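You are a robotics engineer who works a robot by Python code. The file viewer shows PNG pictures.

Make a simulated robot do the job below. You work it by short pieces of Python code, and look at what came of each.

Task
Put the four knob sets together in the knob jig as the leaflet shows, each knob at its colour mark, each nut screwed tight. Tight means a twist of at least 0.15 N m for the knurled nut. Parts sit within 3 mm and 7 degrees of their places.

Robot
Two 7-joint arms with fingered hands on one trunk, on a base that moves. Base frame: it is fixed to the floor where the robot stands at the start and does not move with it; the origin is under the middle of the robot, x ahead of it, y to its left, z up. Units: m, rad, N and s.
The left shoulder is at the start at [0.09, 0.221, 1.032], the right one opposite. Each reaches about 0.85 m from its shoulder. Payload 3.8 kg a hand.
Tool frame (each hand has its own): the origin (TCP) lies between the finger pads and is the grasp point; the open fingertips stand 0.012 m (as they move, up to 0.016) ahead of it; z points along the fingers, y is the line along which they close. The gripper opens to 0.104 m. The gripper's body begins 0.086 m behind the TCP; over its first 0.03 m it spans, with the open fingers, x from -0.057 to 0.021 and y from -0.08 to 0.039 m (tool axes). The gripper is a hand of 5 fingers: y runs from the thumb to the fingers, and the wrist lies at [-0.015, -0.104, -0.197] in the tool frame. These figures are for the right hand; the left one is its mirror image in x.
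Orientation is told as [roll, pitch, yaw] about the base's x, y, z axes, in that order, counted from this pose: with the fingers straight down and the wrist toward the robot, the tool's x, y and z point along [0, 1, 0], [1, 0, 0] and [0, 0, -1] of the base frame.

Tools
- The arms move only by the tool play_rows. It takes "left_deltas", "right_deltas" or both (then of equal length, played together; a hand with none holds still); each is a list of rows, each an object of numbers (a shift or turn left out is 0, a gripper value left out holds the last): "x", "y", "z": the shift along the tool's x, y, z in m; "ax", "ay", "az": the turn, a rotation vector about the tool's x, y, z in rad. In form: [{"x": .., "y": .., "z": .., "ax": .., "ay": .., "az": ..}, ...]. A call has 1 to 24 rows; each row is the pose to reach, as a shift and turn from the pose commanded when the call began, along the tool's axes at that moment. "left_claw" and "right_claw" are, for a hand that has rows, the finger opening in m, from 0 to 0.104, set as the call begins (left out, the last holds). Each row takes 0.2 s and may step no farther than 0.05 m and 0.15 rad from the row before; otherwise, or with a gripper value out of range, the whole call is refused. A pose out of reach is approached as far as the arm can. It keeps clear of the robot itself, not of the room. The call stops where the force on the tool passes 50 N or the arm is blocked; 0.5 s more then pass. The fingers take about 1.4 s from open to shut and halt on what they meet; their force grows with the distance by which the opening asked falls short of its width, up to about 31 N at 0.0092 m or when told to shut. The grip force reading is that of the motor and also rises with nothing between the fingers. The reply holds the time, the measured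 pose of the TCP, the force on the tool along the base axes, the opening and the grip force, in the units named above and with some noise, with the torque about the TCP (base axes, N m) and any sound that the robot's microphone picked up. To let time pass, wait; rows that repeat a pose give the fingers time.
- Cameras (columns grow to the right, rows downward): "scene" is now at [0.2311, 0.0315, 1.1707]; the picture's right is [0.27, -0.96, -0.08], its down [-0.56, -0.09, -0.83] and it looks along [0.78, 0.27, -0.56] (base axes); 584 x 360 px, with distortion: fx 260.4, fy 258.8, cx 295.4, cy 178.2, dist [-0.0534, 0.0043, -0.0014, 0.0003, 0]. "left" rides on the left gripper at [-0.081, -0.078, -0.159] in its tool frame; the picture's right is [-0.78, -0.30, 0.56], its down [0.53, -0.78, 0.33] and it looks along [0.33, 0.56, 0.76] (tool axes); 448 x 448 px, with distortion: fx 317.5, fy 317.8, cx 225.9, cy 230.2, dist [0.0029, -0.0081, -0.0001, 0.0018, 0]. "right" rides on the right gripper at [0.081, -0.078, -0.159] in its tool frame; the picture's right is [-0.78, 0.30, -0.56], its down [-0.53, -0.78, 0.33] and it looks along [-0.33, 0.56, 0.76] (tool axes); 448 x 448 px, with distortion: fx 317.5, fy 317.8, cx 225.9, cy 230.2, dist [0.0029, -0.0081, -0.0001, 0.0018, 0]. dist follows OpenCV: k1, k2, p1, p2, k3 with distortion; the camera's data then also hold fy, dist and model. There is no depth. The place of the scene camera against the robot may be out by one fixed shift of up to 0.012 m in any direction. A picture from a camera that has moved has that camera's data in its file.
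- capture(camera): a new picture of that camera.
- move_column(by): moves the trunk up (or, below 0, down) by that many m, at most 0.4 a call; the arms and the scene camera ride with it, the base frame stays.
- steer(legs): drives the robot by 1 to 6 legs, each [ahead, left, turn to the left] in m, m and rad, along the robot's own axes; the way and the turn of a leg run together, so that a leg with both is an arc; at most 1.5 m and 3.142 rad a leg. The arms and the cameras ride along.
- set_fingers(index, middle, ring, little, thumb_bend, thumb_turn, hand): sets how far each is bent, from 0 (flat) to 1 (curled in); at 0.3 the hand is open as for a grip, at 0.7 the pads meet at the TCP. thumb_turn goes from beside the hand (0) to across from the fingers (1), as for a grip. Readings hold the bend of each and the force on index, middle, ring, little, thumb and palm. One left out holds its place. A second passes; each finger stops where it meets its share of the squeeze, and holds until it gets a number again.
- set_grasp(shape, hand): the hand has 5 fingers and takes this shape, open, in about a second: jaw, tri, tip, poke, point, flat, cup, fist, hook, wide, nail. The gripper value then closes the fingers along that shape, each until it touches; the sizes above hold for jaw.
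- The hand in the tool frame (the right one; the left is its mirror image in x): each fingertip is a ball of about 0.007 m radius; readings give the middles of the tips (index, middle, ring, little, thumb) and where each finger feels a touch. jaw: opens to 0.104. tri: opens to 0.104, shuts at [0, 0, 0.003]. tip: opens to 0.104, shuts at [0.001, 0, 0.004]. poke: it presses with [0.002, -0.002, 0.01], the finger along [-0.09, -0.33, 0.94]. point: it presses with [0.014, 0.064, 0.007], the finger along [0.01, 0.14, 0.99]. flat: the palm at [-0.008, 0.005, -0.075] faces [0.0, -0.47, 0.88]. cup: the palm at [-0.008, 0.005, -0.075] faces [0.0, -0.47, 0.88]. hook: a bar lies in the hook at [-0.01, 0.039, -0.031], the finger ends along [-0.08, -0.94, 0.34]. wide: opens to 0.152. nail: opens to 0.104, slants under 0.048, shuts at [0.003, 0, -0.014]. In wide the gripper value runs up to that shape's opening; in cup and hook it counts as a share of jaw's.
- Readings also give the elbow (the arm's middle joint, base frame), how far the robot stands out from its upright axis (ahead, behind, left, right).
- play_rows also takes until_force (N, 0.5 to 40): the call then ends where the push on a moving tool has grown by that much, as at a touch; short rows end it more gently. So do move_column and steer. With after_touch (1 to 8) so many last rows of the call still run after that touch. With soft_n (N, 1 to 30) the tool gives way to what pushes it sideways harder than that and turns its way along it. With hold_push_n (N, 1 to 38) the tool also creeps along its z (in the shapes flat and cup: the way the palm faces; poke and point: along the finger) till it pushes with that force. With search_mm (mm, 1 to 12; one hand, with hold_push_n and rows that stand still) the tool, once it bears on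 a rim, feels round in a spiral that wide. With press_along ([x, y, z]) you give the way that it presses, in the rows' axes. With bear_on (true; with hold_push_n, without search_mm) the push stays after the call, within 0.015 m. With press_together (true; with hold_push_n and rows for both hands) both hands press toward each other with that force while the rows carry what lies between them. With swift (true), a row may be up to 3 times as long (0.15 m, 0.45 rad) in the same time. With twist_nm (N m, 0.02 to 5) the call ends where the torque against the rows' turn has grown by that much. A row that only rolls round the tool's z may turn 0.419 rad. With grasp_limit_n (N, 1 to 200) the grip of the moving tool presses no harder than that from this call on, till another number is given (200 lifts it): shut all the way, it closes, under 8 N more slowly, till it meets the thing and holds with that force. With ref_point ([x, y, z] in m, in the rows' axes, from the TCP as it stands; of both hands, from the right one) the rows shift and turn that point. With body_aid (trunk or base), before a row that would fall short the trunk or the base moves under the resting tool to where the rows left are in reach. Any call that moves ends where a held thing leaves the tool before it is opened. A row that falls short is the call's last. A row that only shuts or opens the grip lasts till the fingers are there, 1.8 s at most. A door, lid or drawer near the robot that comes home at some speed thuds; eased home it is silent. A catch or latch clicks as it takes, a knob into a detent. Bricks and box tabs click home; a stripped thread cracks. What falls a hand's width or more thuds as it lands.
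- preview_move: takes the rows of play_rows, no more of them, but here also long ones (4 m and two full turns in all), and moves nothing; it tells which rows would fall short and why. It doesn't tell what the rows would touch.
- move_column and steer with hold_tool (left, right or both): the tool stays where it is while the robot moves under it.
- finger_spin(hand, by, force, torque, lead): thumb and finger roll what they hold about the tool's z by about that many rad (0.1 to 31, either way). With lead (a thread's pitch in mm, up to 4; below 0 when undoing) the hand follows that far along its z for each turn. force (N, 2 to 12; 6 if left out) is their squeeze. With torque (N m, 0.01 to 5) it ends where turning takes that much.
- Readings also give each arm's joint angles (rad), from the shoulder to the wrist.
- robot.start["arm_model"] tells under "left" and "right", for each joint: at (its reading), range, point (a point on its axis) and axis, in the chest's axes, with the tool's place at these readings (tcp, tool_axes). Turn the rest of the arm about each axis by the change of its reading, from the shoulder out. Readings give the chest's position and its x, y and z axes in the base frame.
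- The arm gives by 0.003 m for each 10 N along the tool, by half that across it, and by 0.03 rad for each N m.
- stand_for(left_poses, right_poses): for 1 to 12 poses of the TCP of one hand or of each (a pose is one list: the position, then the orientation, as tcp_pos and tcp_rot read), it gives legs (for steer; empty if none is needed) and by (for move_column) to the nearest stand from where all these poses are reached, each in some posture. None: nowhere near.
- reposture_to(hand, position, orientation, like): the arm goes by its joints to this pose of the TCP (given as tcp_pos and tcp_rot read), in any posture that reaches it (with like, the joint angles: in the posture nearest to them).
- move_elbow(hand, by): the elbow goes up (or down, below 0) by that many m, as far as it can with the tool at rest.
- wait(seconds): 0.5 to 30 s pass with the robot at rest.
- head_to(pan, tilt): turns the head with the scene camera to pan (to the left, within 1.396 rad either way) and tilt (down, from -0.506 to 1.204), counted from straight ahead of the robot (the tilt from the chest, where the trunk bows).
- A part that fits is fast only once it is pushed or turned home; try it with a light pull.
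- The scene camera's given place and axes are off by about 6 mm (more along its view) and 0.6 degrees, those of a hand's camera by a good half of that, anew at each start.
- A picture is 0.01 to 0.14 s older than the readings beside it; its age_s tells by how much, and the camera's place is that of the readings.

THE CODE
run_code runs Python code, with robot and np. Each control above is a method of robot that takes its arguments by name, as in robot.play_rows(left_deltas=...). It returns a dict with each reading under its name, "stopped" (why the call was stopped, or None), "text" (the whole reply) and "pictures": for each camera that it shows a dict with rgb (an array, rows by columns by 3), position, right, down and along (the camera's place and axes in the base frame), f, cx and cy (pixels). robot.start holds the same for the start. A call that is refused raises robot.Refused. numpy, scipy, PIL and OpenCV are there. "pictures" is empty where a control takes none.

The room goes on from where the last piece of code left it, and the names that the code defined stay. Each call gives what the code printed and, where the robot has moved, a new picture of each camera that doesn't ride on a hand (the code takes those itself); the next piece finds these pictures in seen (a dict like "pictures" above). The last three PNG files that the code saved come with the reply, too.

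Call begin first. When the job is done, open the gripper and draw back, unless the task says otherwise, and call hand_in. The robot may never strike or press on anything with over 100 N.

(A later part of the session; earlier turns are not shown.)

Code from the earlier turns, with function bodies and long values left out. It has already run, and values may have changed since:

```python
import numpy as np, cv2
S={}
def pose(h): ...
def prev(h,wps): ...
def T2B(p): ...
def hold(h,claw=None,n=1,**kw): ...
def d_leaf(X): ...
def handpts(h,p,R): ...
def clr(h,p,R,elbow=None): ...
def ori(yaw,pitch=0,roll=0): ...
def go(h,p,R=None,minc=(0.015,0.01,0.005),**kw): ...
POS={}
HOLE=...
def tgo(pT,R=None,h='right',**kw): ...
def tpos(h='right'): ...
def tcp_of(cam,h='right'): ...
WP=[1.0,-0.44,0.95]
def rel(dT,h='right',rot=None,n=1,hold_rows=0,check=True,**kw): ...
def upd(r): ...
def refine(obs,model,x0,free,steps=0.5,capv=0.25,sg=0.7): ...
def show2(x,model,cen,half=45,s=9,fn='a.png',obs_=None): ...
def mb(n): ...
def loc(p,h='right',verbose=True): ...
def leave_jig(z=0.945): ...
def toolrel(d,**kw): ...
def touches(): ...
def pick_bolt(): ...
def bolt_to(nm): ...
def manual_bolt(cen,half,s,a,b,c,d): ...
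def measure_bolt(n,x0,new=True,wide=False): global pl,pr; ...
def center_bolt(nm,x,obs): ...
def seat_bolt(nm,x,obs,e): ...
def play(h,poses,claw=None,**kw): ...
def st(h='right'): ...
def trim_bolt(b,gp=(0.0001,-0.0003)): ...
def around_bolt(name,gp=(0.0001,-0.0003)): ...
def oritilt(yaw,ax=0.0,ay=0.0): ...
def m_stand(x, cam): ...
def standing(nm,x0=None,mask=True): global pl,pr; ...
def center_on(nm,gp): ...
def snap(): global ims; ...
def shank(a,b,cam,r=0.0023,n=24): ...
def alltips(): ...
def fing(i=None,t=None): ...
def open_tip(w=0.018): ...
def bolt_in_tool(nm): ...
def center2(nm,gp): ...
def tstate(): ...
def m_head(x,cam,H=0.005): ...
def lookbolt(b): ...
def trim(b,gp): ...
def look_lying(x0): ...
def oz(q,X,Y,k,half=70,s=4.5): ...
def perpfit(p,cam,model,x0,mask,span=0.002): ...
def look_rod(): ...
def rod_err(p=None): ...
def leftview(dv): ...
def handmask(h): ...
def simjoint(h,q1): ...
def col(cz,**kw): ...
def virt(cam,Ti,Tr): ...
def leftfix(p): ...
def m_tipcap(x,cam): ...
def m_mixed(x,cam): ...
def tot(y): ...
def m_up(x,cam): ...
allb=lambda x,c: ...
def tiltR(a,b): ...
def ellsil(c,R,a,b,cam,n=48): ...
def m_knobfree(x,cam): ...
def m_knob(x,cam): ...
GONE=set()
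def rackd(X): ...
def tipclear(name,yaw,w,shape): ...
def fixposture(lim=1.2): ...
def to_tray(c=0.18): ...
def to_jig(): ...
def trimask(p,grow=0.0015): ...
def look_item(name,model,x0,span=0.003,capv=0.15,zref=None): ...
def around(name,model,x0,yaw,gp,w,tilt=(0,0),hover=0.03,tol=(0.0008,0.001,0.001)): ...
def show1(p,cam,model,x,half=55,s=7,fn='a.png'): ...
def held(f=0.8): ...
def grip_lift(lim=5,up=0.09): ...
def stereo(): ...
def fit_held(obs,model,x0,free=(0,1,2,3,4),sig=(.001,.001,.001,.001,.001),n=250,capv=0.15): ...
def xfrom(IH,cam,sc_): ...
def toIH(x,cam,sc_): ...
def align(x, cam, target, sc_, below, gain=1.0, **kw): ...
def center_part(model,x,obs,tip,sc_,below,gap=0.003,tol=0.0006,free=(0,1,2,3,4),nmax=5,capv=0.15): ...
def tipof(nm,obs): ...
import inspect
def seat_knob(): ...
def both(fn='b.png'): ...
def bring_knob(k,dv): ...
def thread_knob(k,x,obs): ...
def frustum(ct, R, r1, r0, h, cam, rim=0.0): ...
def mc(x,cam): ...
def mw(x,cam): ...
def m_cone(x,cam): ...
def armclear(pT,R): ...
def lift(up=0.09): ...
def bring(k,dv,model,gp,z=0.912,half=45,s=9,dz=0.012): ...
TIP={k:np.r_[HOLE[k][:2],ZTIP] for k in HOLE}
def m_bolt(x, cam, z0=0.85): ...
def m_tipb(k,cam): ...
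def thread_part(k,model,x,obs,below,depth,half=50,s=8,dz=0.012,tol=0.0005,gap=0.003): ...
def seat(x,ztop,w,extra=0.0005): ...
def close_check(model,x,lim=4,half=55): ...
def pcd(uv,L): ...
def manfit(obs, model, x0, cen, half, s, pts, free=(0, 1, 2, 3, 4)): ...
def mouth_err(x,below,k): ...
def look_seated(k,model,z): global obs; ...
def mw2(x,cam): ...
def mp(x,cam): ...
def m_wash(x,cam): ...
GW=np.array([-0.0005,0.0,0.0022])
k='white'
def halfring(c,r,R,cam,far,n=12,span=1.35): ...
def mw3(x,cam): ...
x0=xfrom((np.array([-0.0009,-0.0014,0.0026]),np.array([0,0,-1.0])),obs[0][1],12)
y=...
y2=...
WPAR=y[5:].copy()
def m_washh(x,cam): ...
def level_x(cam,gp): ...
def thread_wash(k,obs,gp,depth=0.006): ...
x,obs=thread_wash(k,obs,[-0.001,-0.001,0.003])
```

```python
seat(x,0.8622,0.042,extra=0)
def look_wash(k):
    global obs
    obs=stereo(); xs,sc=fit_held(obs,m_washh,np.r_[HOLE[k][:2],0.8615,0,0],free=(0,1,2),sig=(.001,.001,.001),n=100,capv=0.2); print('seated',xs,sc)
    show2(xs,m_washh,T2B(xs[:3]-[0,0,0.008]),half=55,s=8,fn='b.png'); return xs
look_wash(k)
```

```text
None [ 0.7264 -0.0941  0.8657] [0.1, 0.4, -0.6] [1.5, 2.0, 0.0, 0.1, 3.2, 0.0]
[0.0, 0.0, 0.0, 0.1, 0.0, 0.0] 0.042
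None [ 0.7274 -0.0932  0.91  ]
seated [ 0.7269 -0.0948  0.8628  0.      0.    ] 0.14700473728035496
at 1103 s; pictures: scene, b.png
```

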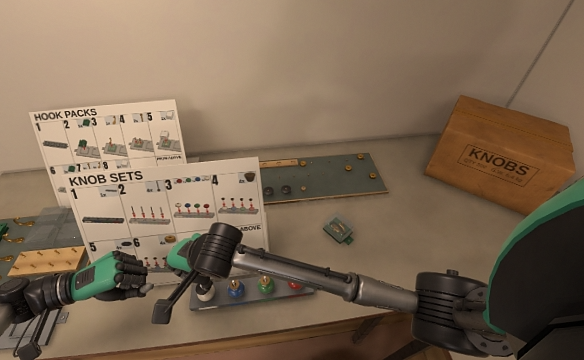

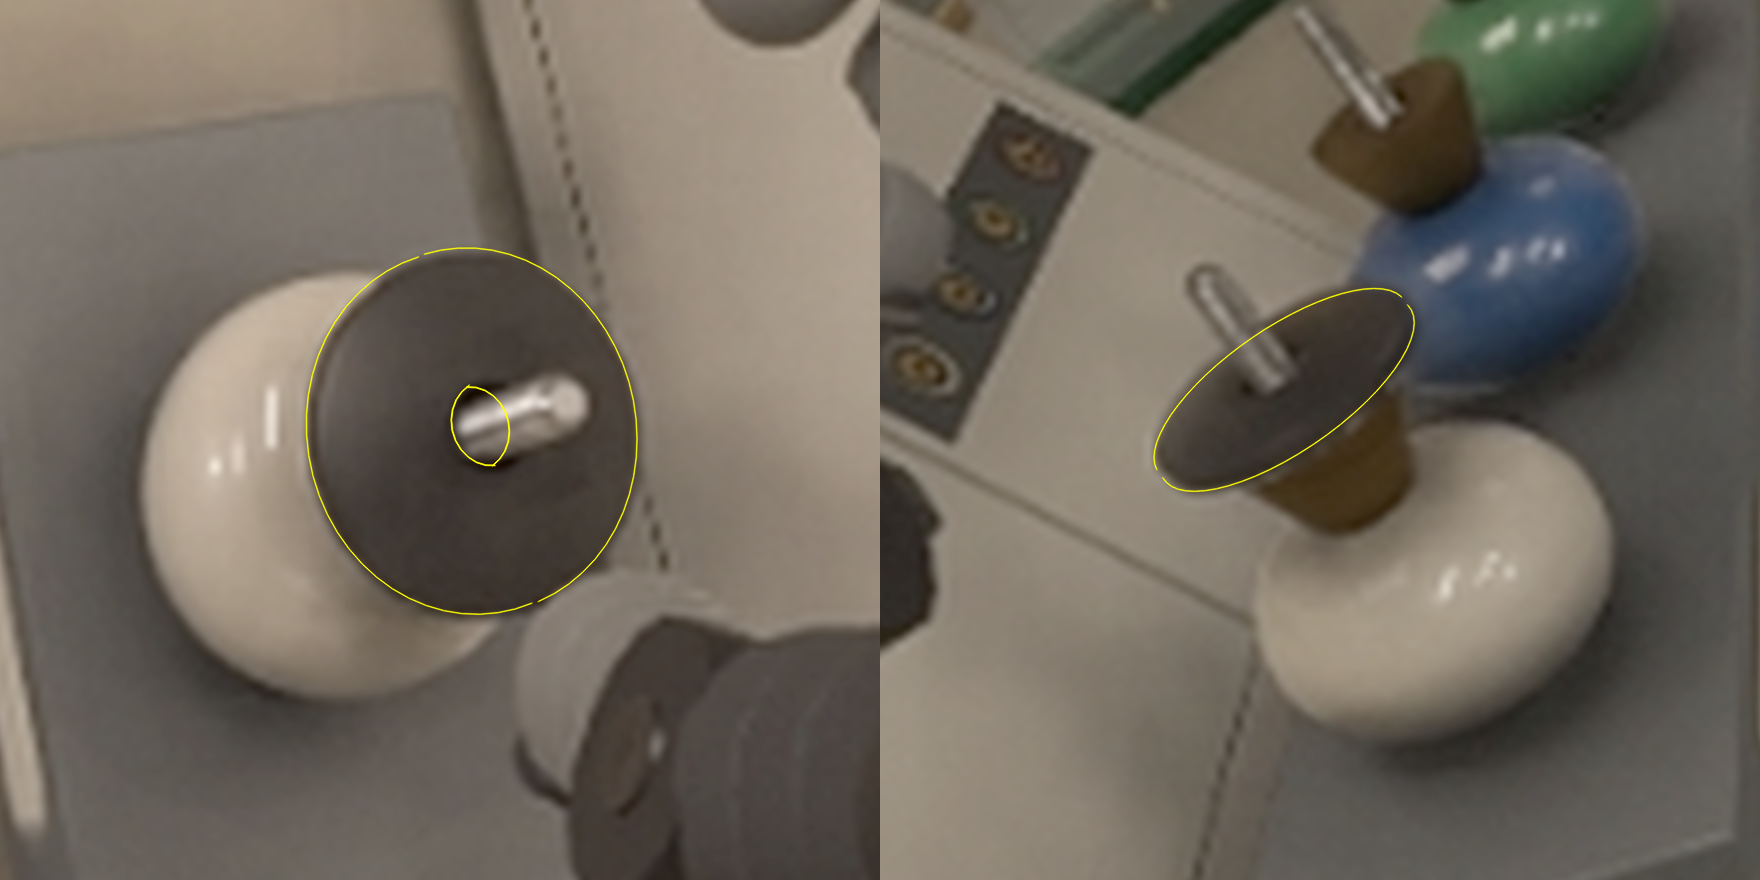

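```python
GW=np.array([-0.0005,0.0,0.0016])
leave_jig(); to_tray()
for nm in ('w1','w2'):
    for yaw in (1.3,1.5,1.6,1.7,1.8,1.9):
        for ax in (0,0.05,-0.05):
            c=POS[nm]; R=oritilt(yaw,ax,0)
            print(nm,yaw,ax,round(tipclear(nm,yaw,0.038,'tri'),4),prev('right',[(T2B([1.05,-0.33,0.90]),R),(T2B([c[0],c[1],0.87]),R),(T2B([c[0],c[1],0.826]),R)])[:22].strip(),armclear([c[0],c[1],0.826],R),armclear([c[0],c[1],0.86],R)[2][0])
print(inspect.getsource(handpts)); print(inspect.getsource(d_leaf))
p,cam,x,tl=around('w3',m_wash,np.r_[POS['w3'],0,0],0.75,GW,0.040,hover=0.022,tol=(0.0007,0.001,0.0006))
x1=close_check(m_wash,x,lim=4)
```

```text
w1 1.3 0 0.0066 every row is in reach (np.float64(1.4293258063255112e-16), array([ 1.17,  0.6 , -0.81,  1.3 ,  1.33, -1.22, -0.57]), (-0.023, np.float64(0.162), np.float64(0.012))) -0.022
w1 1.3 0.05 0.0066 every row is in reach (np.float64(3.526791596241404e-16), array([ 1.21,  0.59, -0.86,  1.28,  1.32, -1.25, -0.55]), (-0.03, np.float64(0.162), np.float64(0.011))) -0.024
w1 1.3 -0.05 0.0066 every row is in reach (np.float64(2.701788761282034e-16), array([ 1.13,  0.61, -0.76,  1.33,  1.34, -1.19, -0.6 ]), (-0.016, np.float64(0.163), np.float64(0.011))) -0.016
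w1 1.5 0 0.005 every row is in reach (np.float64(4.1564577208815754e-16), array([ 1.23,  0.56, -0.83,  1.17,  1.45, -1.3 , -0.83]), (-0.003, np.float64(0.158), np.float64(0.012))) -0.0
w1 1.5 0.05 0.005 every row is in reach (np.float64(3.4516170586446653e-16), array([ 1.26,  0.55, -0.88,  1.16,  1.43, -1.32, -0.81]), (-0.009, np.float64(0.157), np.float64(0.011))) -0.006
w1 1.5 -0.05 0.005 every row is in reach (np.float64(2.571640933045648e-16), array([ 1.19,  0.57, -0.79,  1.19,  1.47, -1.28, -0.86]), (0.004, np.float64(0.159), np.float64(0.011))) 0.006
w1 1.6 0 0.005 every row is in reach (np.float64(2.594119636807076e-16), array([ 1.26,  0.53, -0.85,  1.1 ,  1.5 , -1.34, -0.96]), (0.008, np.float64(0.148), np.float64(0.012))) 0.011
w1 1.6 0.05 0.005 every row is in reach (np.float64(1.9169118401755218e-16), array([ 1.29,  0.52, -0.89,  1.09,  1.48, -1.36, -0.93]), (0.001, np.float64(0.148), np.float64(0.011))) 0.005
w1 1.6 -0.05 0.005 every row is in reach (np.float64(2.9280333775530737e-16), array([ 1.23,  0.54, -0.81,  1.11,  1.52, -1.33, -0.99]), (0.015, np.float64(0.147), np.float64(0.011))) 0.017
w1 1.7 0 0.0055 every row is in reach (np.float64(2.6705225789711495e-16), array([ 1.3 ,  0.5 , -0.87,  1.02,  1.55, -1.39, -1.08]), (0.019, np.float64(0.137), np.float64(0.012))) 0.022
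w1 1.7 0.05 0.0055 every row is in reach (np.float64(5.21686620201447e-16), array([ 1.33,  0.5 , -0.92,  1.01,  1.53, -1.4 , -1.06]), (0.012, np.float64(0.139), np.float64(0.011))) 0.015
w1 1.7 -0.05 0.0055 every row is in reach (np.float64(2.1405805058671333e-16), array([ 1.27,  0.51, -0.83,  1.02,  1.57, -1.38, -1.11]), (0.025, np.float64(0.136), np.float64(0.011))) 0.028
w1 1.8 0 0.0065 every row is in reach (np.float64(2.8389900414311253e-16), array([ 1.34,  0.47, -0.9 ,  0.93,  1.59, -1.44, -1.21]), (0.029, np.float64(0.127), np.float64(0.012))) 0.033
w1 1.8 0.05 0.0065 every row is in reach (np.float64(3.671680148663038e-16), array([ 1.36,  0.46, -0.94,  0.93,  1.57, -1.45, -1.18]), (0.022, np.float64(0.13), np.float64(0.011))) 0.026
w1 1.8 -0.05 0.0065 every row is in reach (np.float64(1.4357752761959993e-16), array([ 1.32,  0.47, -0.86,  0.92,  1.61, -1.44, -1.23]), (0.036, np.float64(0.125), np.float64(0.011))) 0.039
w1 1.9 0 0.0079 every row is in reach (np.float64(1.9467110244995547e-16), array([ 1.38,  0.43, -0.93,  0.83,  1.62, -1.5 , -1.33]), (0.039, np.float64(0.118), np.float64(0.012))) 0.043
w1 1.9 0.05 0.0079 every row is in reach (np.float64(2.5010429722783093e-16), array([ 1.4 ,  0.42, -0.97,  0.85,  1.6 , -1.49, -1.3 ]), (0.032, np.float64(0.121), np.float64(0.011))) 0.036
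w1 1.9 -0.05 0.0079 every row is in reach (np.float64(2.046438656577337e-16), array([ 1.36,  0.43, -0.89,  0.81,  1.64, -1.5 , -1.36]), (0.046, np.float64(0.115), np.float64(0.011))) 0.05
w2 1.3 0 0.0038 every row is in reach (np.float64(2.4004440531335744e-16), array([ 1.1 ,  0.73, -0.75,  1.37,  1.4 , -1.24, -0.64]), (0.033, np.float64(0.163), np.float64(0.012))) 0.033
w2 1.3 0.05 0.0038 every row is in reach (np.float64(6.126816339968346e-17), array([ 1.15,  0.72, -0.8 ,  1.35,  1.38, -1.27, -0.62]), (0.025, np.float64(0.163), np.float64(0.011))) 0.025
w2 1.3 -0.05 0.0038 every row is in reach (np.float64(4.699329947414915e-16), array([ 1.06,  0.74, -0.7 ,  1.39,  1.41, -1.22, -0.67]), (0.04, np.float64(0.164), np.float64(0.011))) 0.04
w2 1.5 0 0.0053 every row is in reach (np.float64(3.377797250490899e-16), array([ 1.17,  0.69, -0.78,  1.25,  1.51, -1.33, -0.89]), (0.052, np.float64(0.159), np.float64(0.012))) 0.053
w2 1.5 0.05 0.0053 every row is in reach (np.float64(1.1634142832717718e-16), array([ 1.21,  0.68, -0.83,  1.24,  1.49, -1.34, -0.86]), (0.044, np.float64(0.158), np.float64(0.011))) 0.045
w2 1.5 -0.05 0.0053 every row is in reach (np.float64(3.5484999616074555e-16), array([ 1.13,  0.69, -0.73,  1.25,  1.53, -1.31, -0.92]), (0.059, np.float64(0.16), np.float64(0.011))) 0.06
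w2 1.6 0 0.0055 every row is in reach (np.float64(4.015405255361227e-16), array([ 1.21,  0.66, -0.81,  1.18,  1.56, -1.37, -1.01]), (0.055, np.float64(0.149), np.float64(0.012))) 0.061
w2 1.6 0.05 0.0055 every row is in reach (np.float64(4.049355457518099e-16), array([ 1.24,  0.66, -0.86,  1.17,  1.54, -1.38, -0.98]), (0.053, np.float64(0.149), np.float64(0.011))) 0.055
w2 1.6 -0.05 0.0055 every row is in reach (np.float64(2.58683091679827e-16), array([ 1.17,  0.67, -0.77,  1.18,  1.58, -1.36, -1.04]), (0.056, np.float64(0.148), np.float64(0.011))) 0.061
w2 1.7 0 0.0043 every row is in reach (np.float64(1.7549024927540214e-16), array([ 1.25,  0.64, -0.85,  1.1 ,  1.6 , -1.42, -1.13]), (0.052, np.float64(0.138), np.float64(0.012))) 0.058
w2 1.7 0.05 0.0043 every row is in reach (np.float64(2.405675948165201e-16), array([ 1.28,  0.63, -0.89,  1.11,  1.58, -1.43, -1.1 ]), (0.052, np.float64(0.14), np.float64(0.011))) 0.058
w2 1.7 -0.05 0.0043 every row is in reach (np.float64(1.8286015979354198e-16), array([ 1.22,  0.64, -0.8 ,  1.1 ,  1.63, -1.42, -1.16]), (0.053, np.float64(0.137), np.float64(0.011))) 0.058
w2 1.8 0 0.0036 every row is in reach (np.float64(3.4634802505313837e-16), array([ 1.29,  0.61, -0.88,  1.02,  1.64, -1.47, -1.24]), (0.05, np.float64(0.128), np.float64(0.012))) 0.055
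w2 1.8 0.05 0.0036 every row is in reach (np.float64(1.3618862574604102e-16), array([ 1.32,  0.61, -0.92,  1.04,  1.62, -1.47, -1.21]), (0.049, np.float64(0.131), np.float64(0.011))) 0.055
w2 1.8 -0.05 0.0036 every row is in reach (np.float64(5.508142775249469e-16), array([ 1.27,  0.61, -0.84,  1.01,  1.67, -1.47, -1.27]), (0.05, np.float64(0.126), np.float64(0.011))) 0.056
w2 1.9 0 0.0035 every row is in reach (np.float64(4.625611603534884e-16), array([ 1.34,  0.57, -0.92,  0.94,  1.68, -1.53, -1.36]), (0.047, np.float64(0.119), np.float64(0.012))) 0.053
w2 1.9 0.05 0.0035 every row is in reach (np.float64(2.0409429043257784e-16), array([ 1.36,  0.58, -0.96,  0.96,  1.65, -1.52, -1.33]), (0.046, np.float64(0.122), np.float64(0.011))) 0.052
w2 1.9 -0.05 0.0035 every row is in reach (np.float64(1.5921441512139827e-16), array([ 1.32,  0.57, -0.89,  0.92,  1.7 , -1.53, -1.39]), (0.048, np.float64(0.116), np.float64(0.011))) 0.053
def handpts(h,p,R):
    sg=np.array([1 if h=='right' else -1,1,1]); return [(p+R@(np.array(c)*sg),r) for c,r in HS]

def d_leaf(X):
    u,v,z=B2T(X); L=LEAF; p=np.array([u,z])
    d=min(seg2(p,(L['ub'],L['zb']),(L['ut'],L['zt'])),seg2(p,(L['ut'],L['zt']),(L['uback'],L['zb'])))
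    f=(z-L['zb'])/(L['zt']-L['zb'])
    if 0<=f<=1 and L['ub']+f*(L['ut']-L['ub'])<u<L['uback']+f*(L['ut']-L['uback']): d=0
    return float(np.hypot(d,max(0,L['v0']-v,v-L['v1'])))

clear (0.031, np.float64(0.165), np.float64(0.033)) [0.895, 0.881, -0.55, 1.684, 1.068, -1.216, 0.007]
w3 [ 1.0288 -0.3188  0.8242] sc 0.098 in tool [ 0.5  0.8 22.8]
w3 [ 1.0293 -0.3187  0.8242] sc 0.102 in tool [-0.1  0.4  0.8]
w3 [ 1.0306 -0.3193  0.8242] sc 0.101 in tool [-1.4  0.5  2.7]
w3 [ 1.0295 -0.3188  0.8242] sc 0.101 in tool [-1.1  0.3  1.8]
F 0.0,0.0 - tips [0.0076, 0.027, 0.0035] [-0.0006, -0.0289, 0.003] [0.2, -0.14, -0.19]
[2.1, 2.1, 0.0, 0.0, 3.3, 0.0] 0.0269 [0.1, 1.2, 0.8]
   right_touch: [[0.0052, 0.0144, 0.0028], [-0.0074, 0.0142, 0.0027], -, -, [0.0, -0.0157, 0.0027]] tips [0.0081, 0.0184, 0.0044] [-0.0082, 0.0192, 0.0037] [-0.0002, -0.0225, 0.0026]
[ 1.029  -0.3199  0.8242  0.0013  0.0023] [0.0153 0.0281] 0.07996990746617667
at 1123 s; pictures: scene, c.png
```

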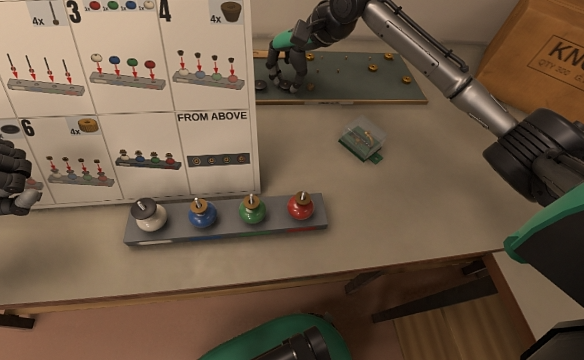

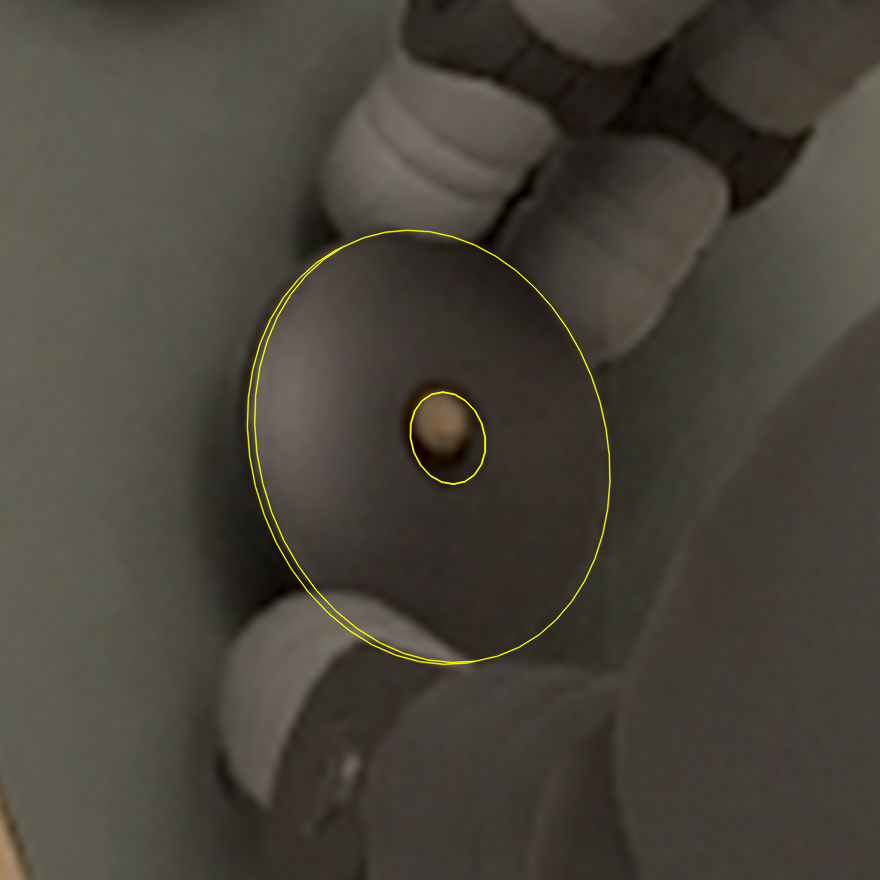

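```python
def lift_wash():
    rel([0,0,0.006],n=4); hold('right',n=4); held(); alltips(); print(S['right_finger forces'])
    rel([0,0,0.08],n=8); held(); alltips()
def bring_wash(k,dv):
    to_jig(); held()
    if dv: leftview(dv)
    tgo([*HOLE[k][:2],0.945],ori(0.9)); tgo([*HOLE[k][:2],0.90],ori(0.9)); held(); alltips()
    obs=stereo(); x,sc=fit_held(obs,m_washh,level_x(obs[0][1],[-0.001,-0.001,0.002]),free=(0,1,2),sig=(.001,.001,.0015),n=200,capv=0.2); print(x,sc,toIH(x,obs[0][1],12)[0])
    show2(x,lambda x,c:m_washh(x,c)+m_tipb(k,c),T2B(x[:3]-[0,0,0.008]),half=48,s=9,obs_=obs,fn='c.png')
    return x,obs,sc
GW=np.array([-0.0007,-0.001,0.002])
lift_wash(); GONE.add('w3')
tgo([1.03,-0.39,0.93],ori(0.85),step=0.03)
k='blue'; x,obs,sc=bring_wash(k,0)
if sc>0.10: x,obs=thread_wash(k,obs,toIH(x,obs[0][1],12)[0])
```

```text
right_touch: [[0.0063, 0.0142, 0.0033], [-0.0073, 0.0139, 0.0037], -, -, [-0.0013, -0.0164, 0.0026]] tips [0.0077, 0.0184, 0.004] [-0.0082, 0.0192, 0.0037] [-0.0002, -0.0225, 0.0026]
[1.7, 2.0, 0.0, 0.0, 3.5, 0.0]
   right_touch: [[0.0062, 0.013, 0.0034], [-0.0073, 0.014, 0.0024], -, -, [-0.0011, -0.0163, 0.0032]] tips [0.0092, 0.0181, 0.0043] [-0.008, 0.0189, 0.0028] [-0.0002, -0.0225, 0.0026]
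   right_touch: [[0.0055, 0.0131, 0.0037], [-0.0073, 0.0135, 0.0041], -, -, [-0.0014, -0.0155, 0.0033]] tips [0.0085, 0.0172, 0.0045] [-0.0087, 0.019, 0.0039] [0.0003, -0.0222, 0.0029]
[ 0.7272 -0.1669  0.8968  0.      0.0001] 0.1205503782727807 [-0.0015 -0.001   0.0026]
[ 0.7272 -0.1669  0.8968  0.      0.0001] 0.12055037827278076 [-0.0015 -0.001   0.0026]
mouth - tip mm [-0.1  0.5  3.1] tilt [0.    0.001] sc 0.109 in tool [-1.6 -0.7  2.8]
mouth - tip mm [-0.2 -0.6  2.6] tilt [0. 0.] sc 0.108 in tool [-1.7 -0.8  3. ]
mouth - tip mm [0.9 0.4 3.6] tilt [0.    0.001] sc 0.112 in tool [-1.5 -0.8  2.7]
mouth - tip mm [-0.  -0.5  2.6] tilt [-0.     0.001] sc 0.111 in tool [-1.7 -0.8  3. ]
mouth - tip mm [0.5 0.7 3.5] tilt [0.    0.001] sc 0.109 in tool [-1.8 -0.6  2.8]
None [ 0.7252 -0.1631  0.8742] [0.2, -0.1, -0.4] [1.7, 2.6, 0.0, 0.0, 4.0, 0.1]
[ 0.726  -0.1653  0.8721  0.      0.0001] [-0.0014 -0.0009  0.0023]
at 1149 s; pictures: scene, c.png, a.png
```

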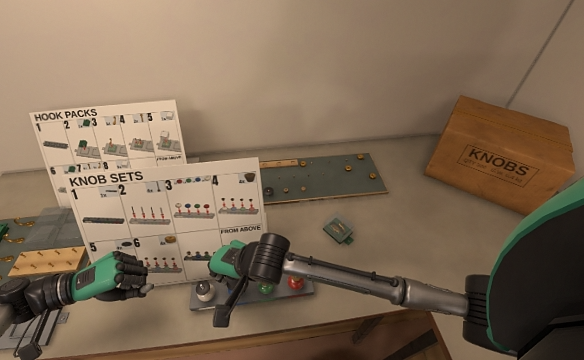

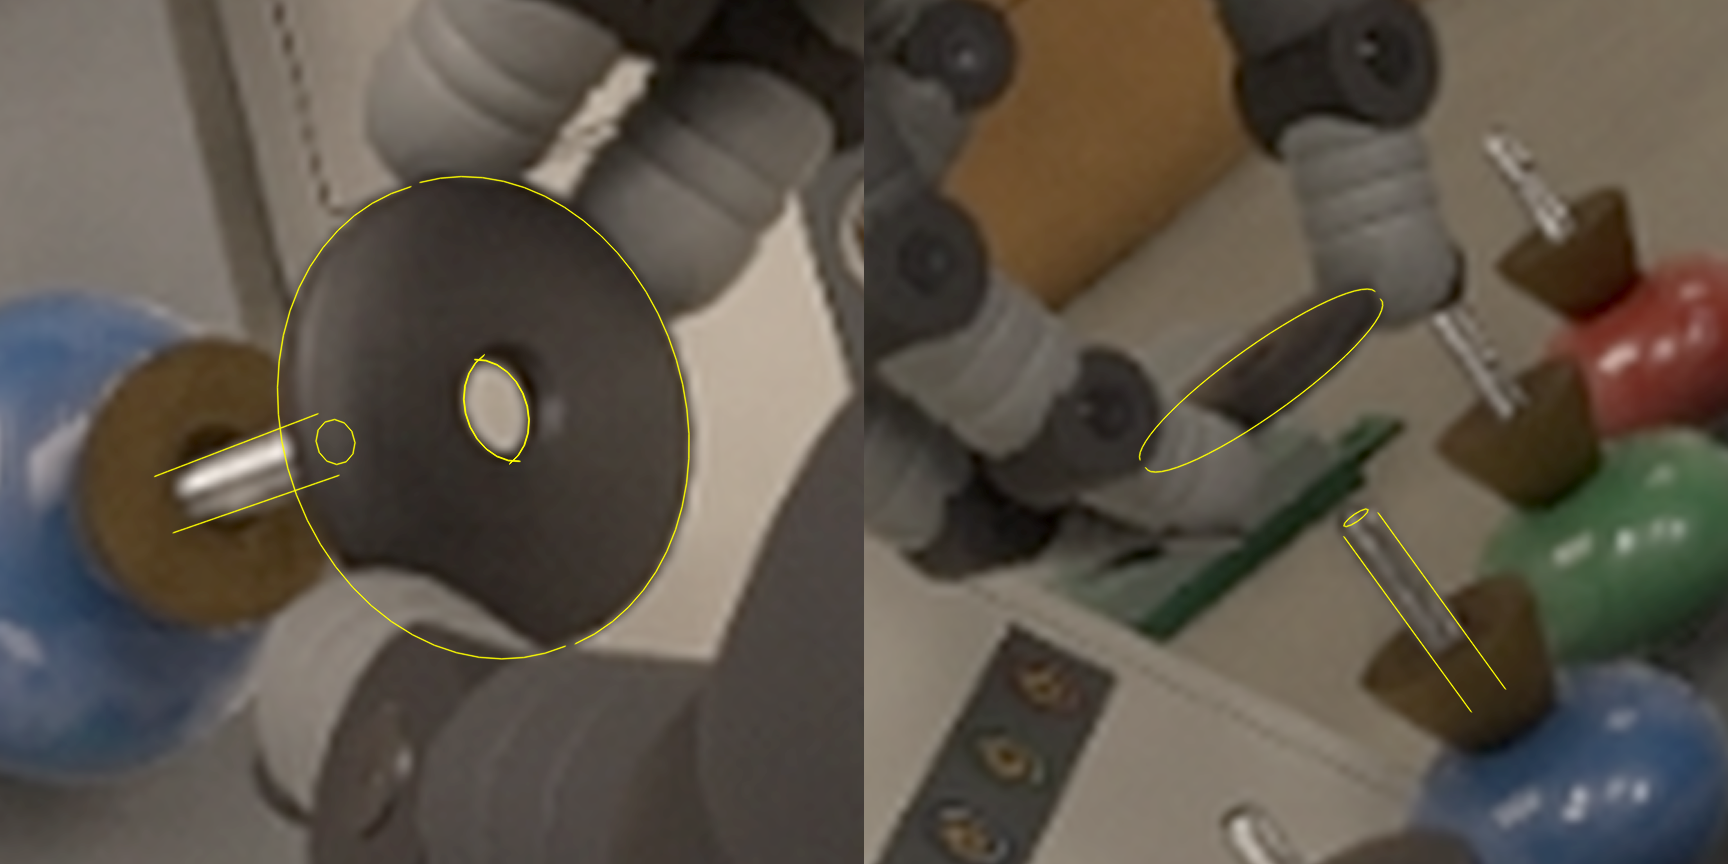

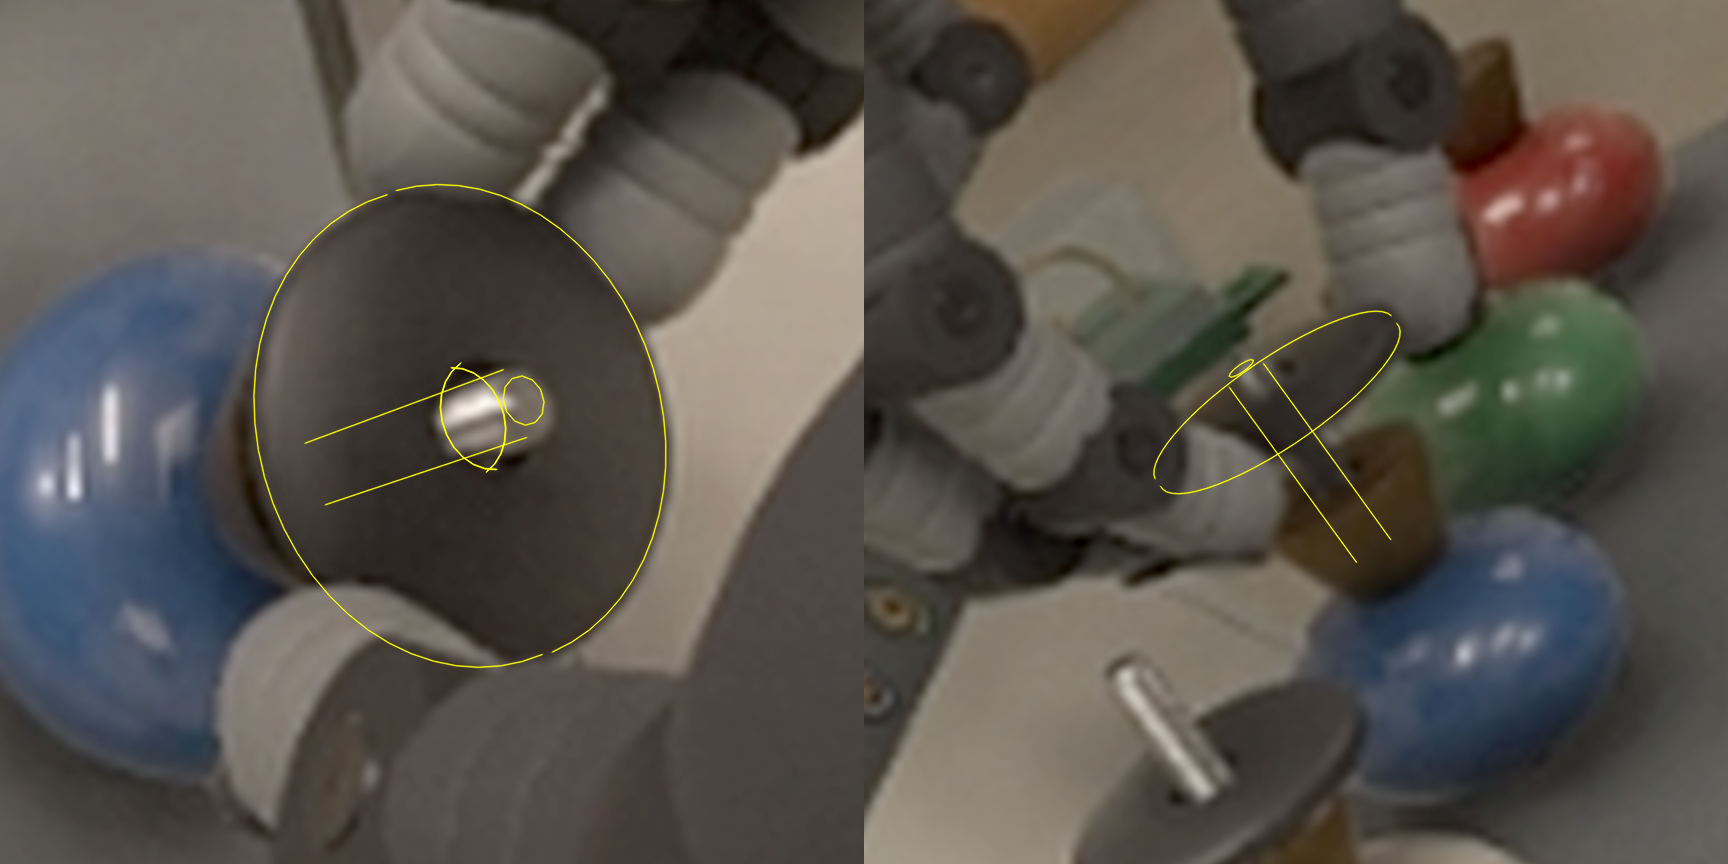

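```python
seat(x,0.8628,0.042,extra=0); look_wash(k)
leave_jig(); to_tray()
R1=oritilt(1.85,-0.025,0)
hold('right',0.039,grasp_limit_n=200)
tgo([1.04,-0.38,0.92],R1,step=0.03); print(S['right_joint angles'],S['right_elbow'])
tgo([1.035,-0.28,0.875],R1,step=0.03); print(S['right_joint angles'],clr('right',*pose('right'),S['right_elbow']))
go('right',T2B(POS['w1']+[0,0,0.022])-R1@GW,R1,step=0.02); print(S['right_joint angles'],clr('right',*pose('right'),S['right_elbow']),S['right_force'])
p,cam,x,tl=look_item('w1',m_wash,np.r_[POS['w1'],0,0])
show1(p,cam,m_wash,x,half=110,s=4)
```

```text
None [ 0.7258 -0.164   0.8648] [0.0, 0.5, 0.1] [1.1, 2.5, 0.0, 0.0, 3.5, 0.1]
[0.0, 0.0, 0.0, 0.0, 0.0, 0.1] 0.0423
None [ 0.7264 -0.1632  0.9122]
seated [ 0.726  -0.165   0.8626  0.      0.    ] 0.127125722967168
[1.335, 0.703, -0.553, 0.963, 1.553, -1.845, -1.365] [0.8733, -0.3549, 1.0248]
[1.283, 0.538, -0.602, 0.983, 1.478, -1.695, -1.278] (0.062, np.float64(0.117), np.float64(0.059))
[1.318, 0.401, -0.695, 0.913, 1.449, -1.581, -1.243] (0.039, np.float64(0.122), np.float64(0.036)) [-0.1, 0.9, 0.5]
w1 [ 1.0323 -0.2063  0.8242] sc 0.083 in tool [-0.7 -1.6 25.6]
at 1172 s; pictures: scene, b.png, a.png
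```

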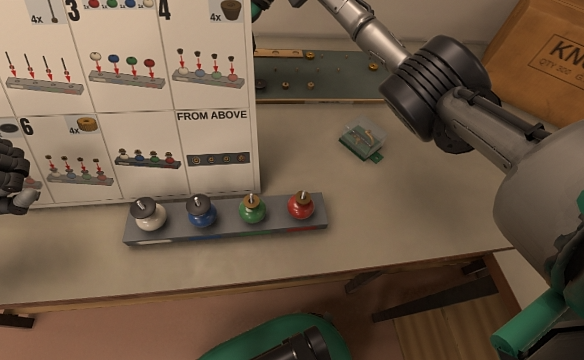

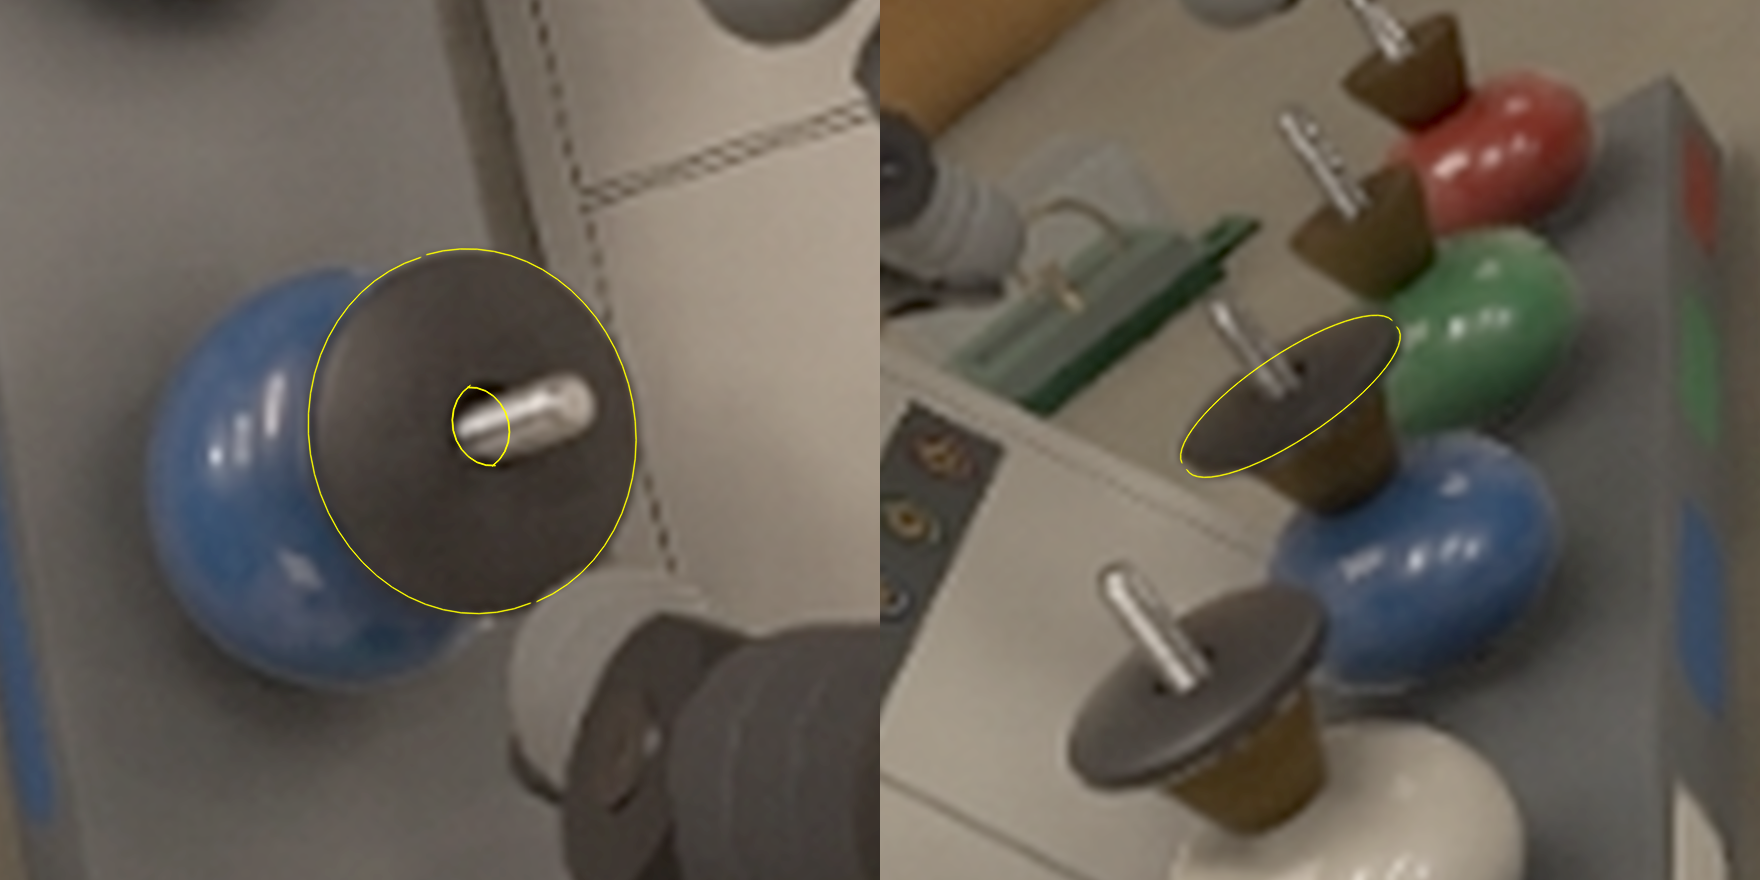

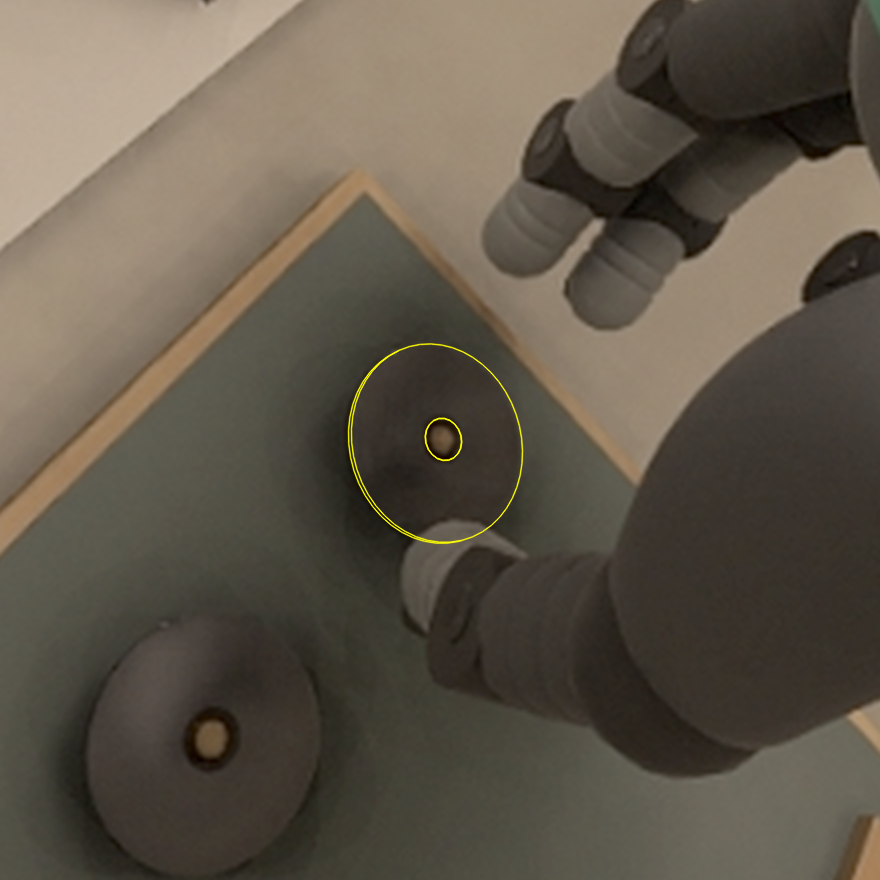

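```python
def descend(name,model,x,tl,gp,tol=(0.0007,0.001,0.0006)):
    r=toolrel(tl-gp,n=8,until_force=3); print(r['stopped'])
    for i in range(5):
        p,cam,x,tl=look_item(name,model,x,span=0.0015); e=tl-gp
        if (np.abs(e)<tol).all() or i==4: break
        toolrel(e*0.7)
    print(tstate(),S['right_mean force']); return p,cam,x,tl
GW=np.array([-0.0007,-0.0008,0.0014])
p,cam,x,tl=descend('w1',m_wash,x,tl,GW)
x1=close_check(m_wash,x,lim=4)
for i in range(2): upd(robot.wait(seconds=0.5)); alltips()
```

```text
None
w1 [ 1.0333 -0.2055  0.8242] sc 0.08 in tool [-0.6 -0.4  1.4]
F 0.0,0.0 - tips [0.0076, 0.0263, 0.0044] [0.0005, -0.0268, 0.0028] [-0.07, -0.04, -0.15]
[2.0, 2.1, 0.1, 0.0, 3.9, 0.1] 0.0238 [-0.1, 0.0, 0.1]
   right_touch: [[0.0058, 0.0143, 0.0037], [-0.005, 0.0141, 0.004], -, -, [0.0006, -0.0164, 0.003]] tips [0.0088, 0.0195, 0.0044] [-0.009, 0.02, 0.0038] [-0.0004, -0.0221, 0.0026]
[ 1.0327 -0.2051  0.8242  0.0028  0.0065] [0.0335 0.0776] 0.07531368186467127
   right_touch: [[0.0054, 0.0145, 0.0045], [-0.0052, 0.014, 0.0044], -, -, [0.0006, -0.016, 0.0039]] tips [0.0088, 0.0195, 0.0044] [-0.009, 0.02, 0.0038] [-0.0004, -0.0221, 0.0026]
   right_touch: [[0.0056, 0.0145, 0.0037], [-0.0055, 0.0133, 0.0036], -, -, [0.0001, -0.0165, 0.0038]] tips [0.0088, 0.0195, 0.0044] [-0.009, 0.02, 0.0038] [-0.0004, -0.0221, 0.0026]
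at 1178 s; pictures: scene, c.png
```

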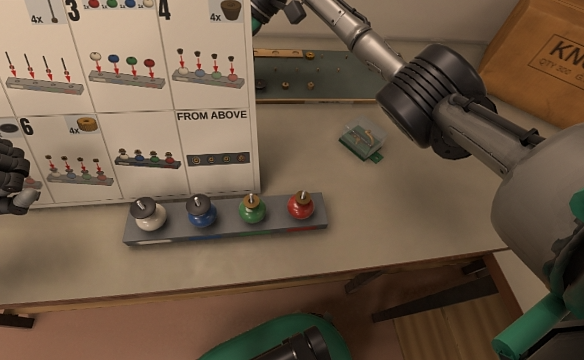

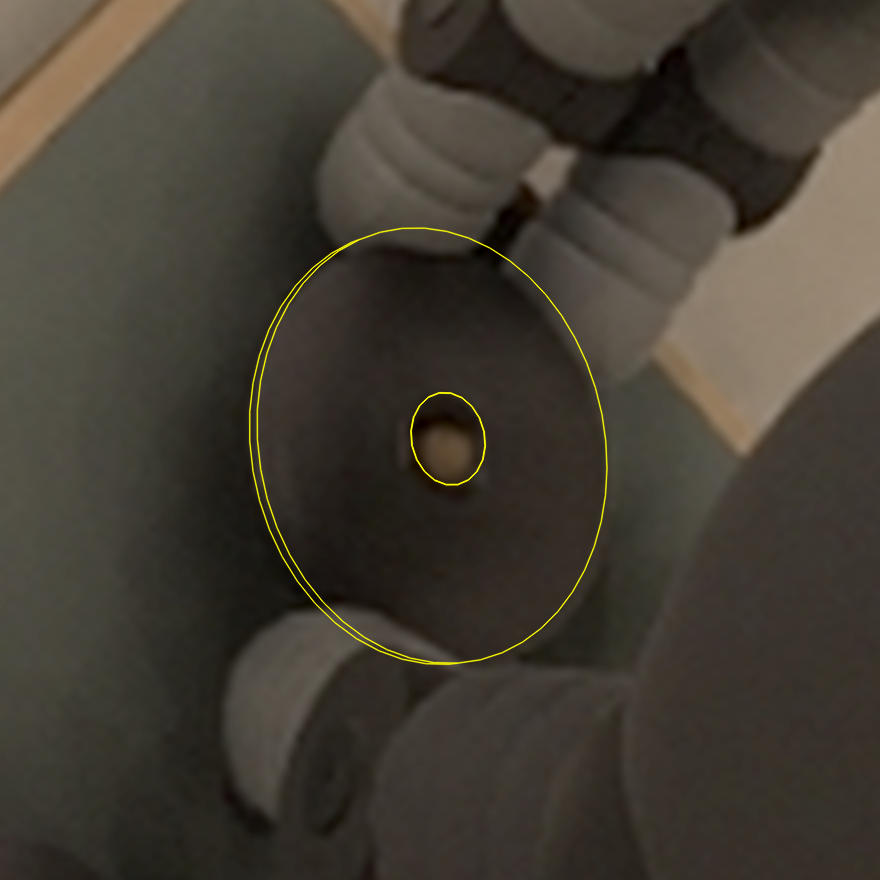

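```python
rel([0,0,0.006],n=4); hold('right',n=4); held(); alltips(); print(S['right_finger forces'])
rel([0,0,0.025],n=5); held(); GONE.add('w1')
tgo([1.035,-0.28,0.875],R1,step=0.02); tgo([1.04,-0.38,0.92],R1,step=0.03); held()
tgo([1.03,-0.42,0.93],ori(1.3),step=0.02); held(); alltips()
k='green'; x,obs,sc=bring_wash(k,-0.055)
```

```text
right_touch: [[0.0056, 0.0136, 0.0025], [-0.005, 0.0146, 0.0038], -, -, [0.0003, -0.016, 0.0034]] tips [0.0088, 0.0195, 0.0044] [-0.0078, 0.0183, 0.0043] [0.0012, -0.0221, 0.0032]
[2.2, 2.2, 0.0, 0.1, 3.9, 0.0]
   right_touch: [[0.0052, 0.0144, 0.0026], [-0.0048, 0.0141, 0.004], -, -, [0.0014, -0.0155, 0.0025]] tips [0.0088, 0.0195, 0.0044] [-0.0078, 0.0183, 0.0043] [0.0012, -0.0221, 0.0032]
fixposture [ 0.826  1.215 -0.288  1.724  1.524 -1.347 -0.312] -> None
Traceback (most recent call last):
  File "code147", line 5, in <module>
    k='green'; x,obs,sc=bring_wash(k,-0.055)
                        ~~~~~~~~~~^^^^^^^^^^
  File "code144", line 5, in bring_wash
    to_jig(); held()
    ~~~~~~^^
  File "code92", line 18, in to_jig
    fixposture(); tgo(WP,ori(0.9),step=0.03); fixposture(); col(0.42,hold_tool='both')
                                              ~~~~~~~~~~^^
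  File "code92", line 13, in fixposture
    if not c or c[0][0]>0.03: raise Exception('posture')
                              ^^^^^^^^^^^^^^^^^^^^^^^^^^
Exception: posture
at 1187 s; pictures: scene
```

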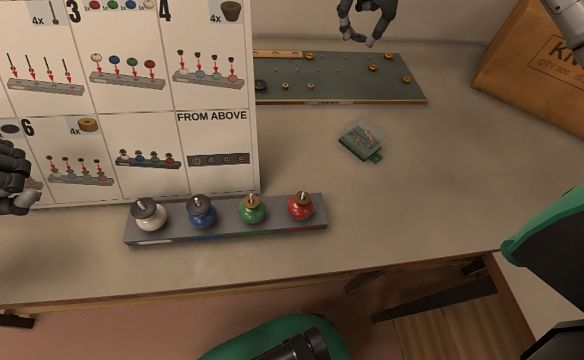

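```python
col(0.23,hold_tool='both'); print(S['right_joint angles']); held()
def to_jig():
    tgo(WP,ori(0.9),step=0.03)
    if S['right_joint angles'][1]>1.17 and -S['trunk travel left (down, up)'][0]<0.22: col(0.23,hold_tool='both')
    fixposture(); col(0.42,hold_tool='both')
    tgo([0.76,-0.38,0.95],ori(0.9),step=0.03); fixposture(1.45)
k='green'; x,obs,sc=bring_wash(k,-0.055)
if sc>0.10: x,obs=thread_wash(k,obs,toIH(x,obs[0][1],12)[0])
```

```text
[0.719, 1.164, -0.353, 1.658, 1.475, -1.248, -0.375]
   right_touch: [[0.0054, 0.0147, 0.0042], [-0.0049, 0.014, 0.0025], -, -, [0.0008, -0.0155, 0.0036]] tips [0.0088, 0.0195, 0.0044] [-0.0085, 0.018, 0.0035] [0.0028, -0.0223, 0.0028]
[ 0.726  -0.2371  0.896  -0.0002  0.0001] 0.1188342094964771 [ 0.0001 -0.0013  0.0025]
[ 0.726  -0.2371  0.896  -0.0002  0.0001] 0.11883437232964708 [ 0.0001 -0.0013  0.0025]
mouth - tip mm [ 1.2 -0.4  3.8] tilt [-0.002  0.   ] sc 0.109 in tool [-0.3 -0.9  2. ]
mouth - tip mm [ 0.4 -0.2  3.3] tilt [-0.002  0.   ] sc 0.107 in tool [-0.5 -0.7  2.2]
None [ 0.7274 -0.2344  0.8752] [1.2, -0.8, -0.3] [2.3, 2.8, 0.1, 0.0, 4.3, 0.0]
[ 0.7269 -0.2344  0.8722 -0.0002  0.    ] [-0.0003 -0.0004  0.0023]
at 1204 s; pictures: scene, c.png, a.png
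```

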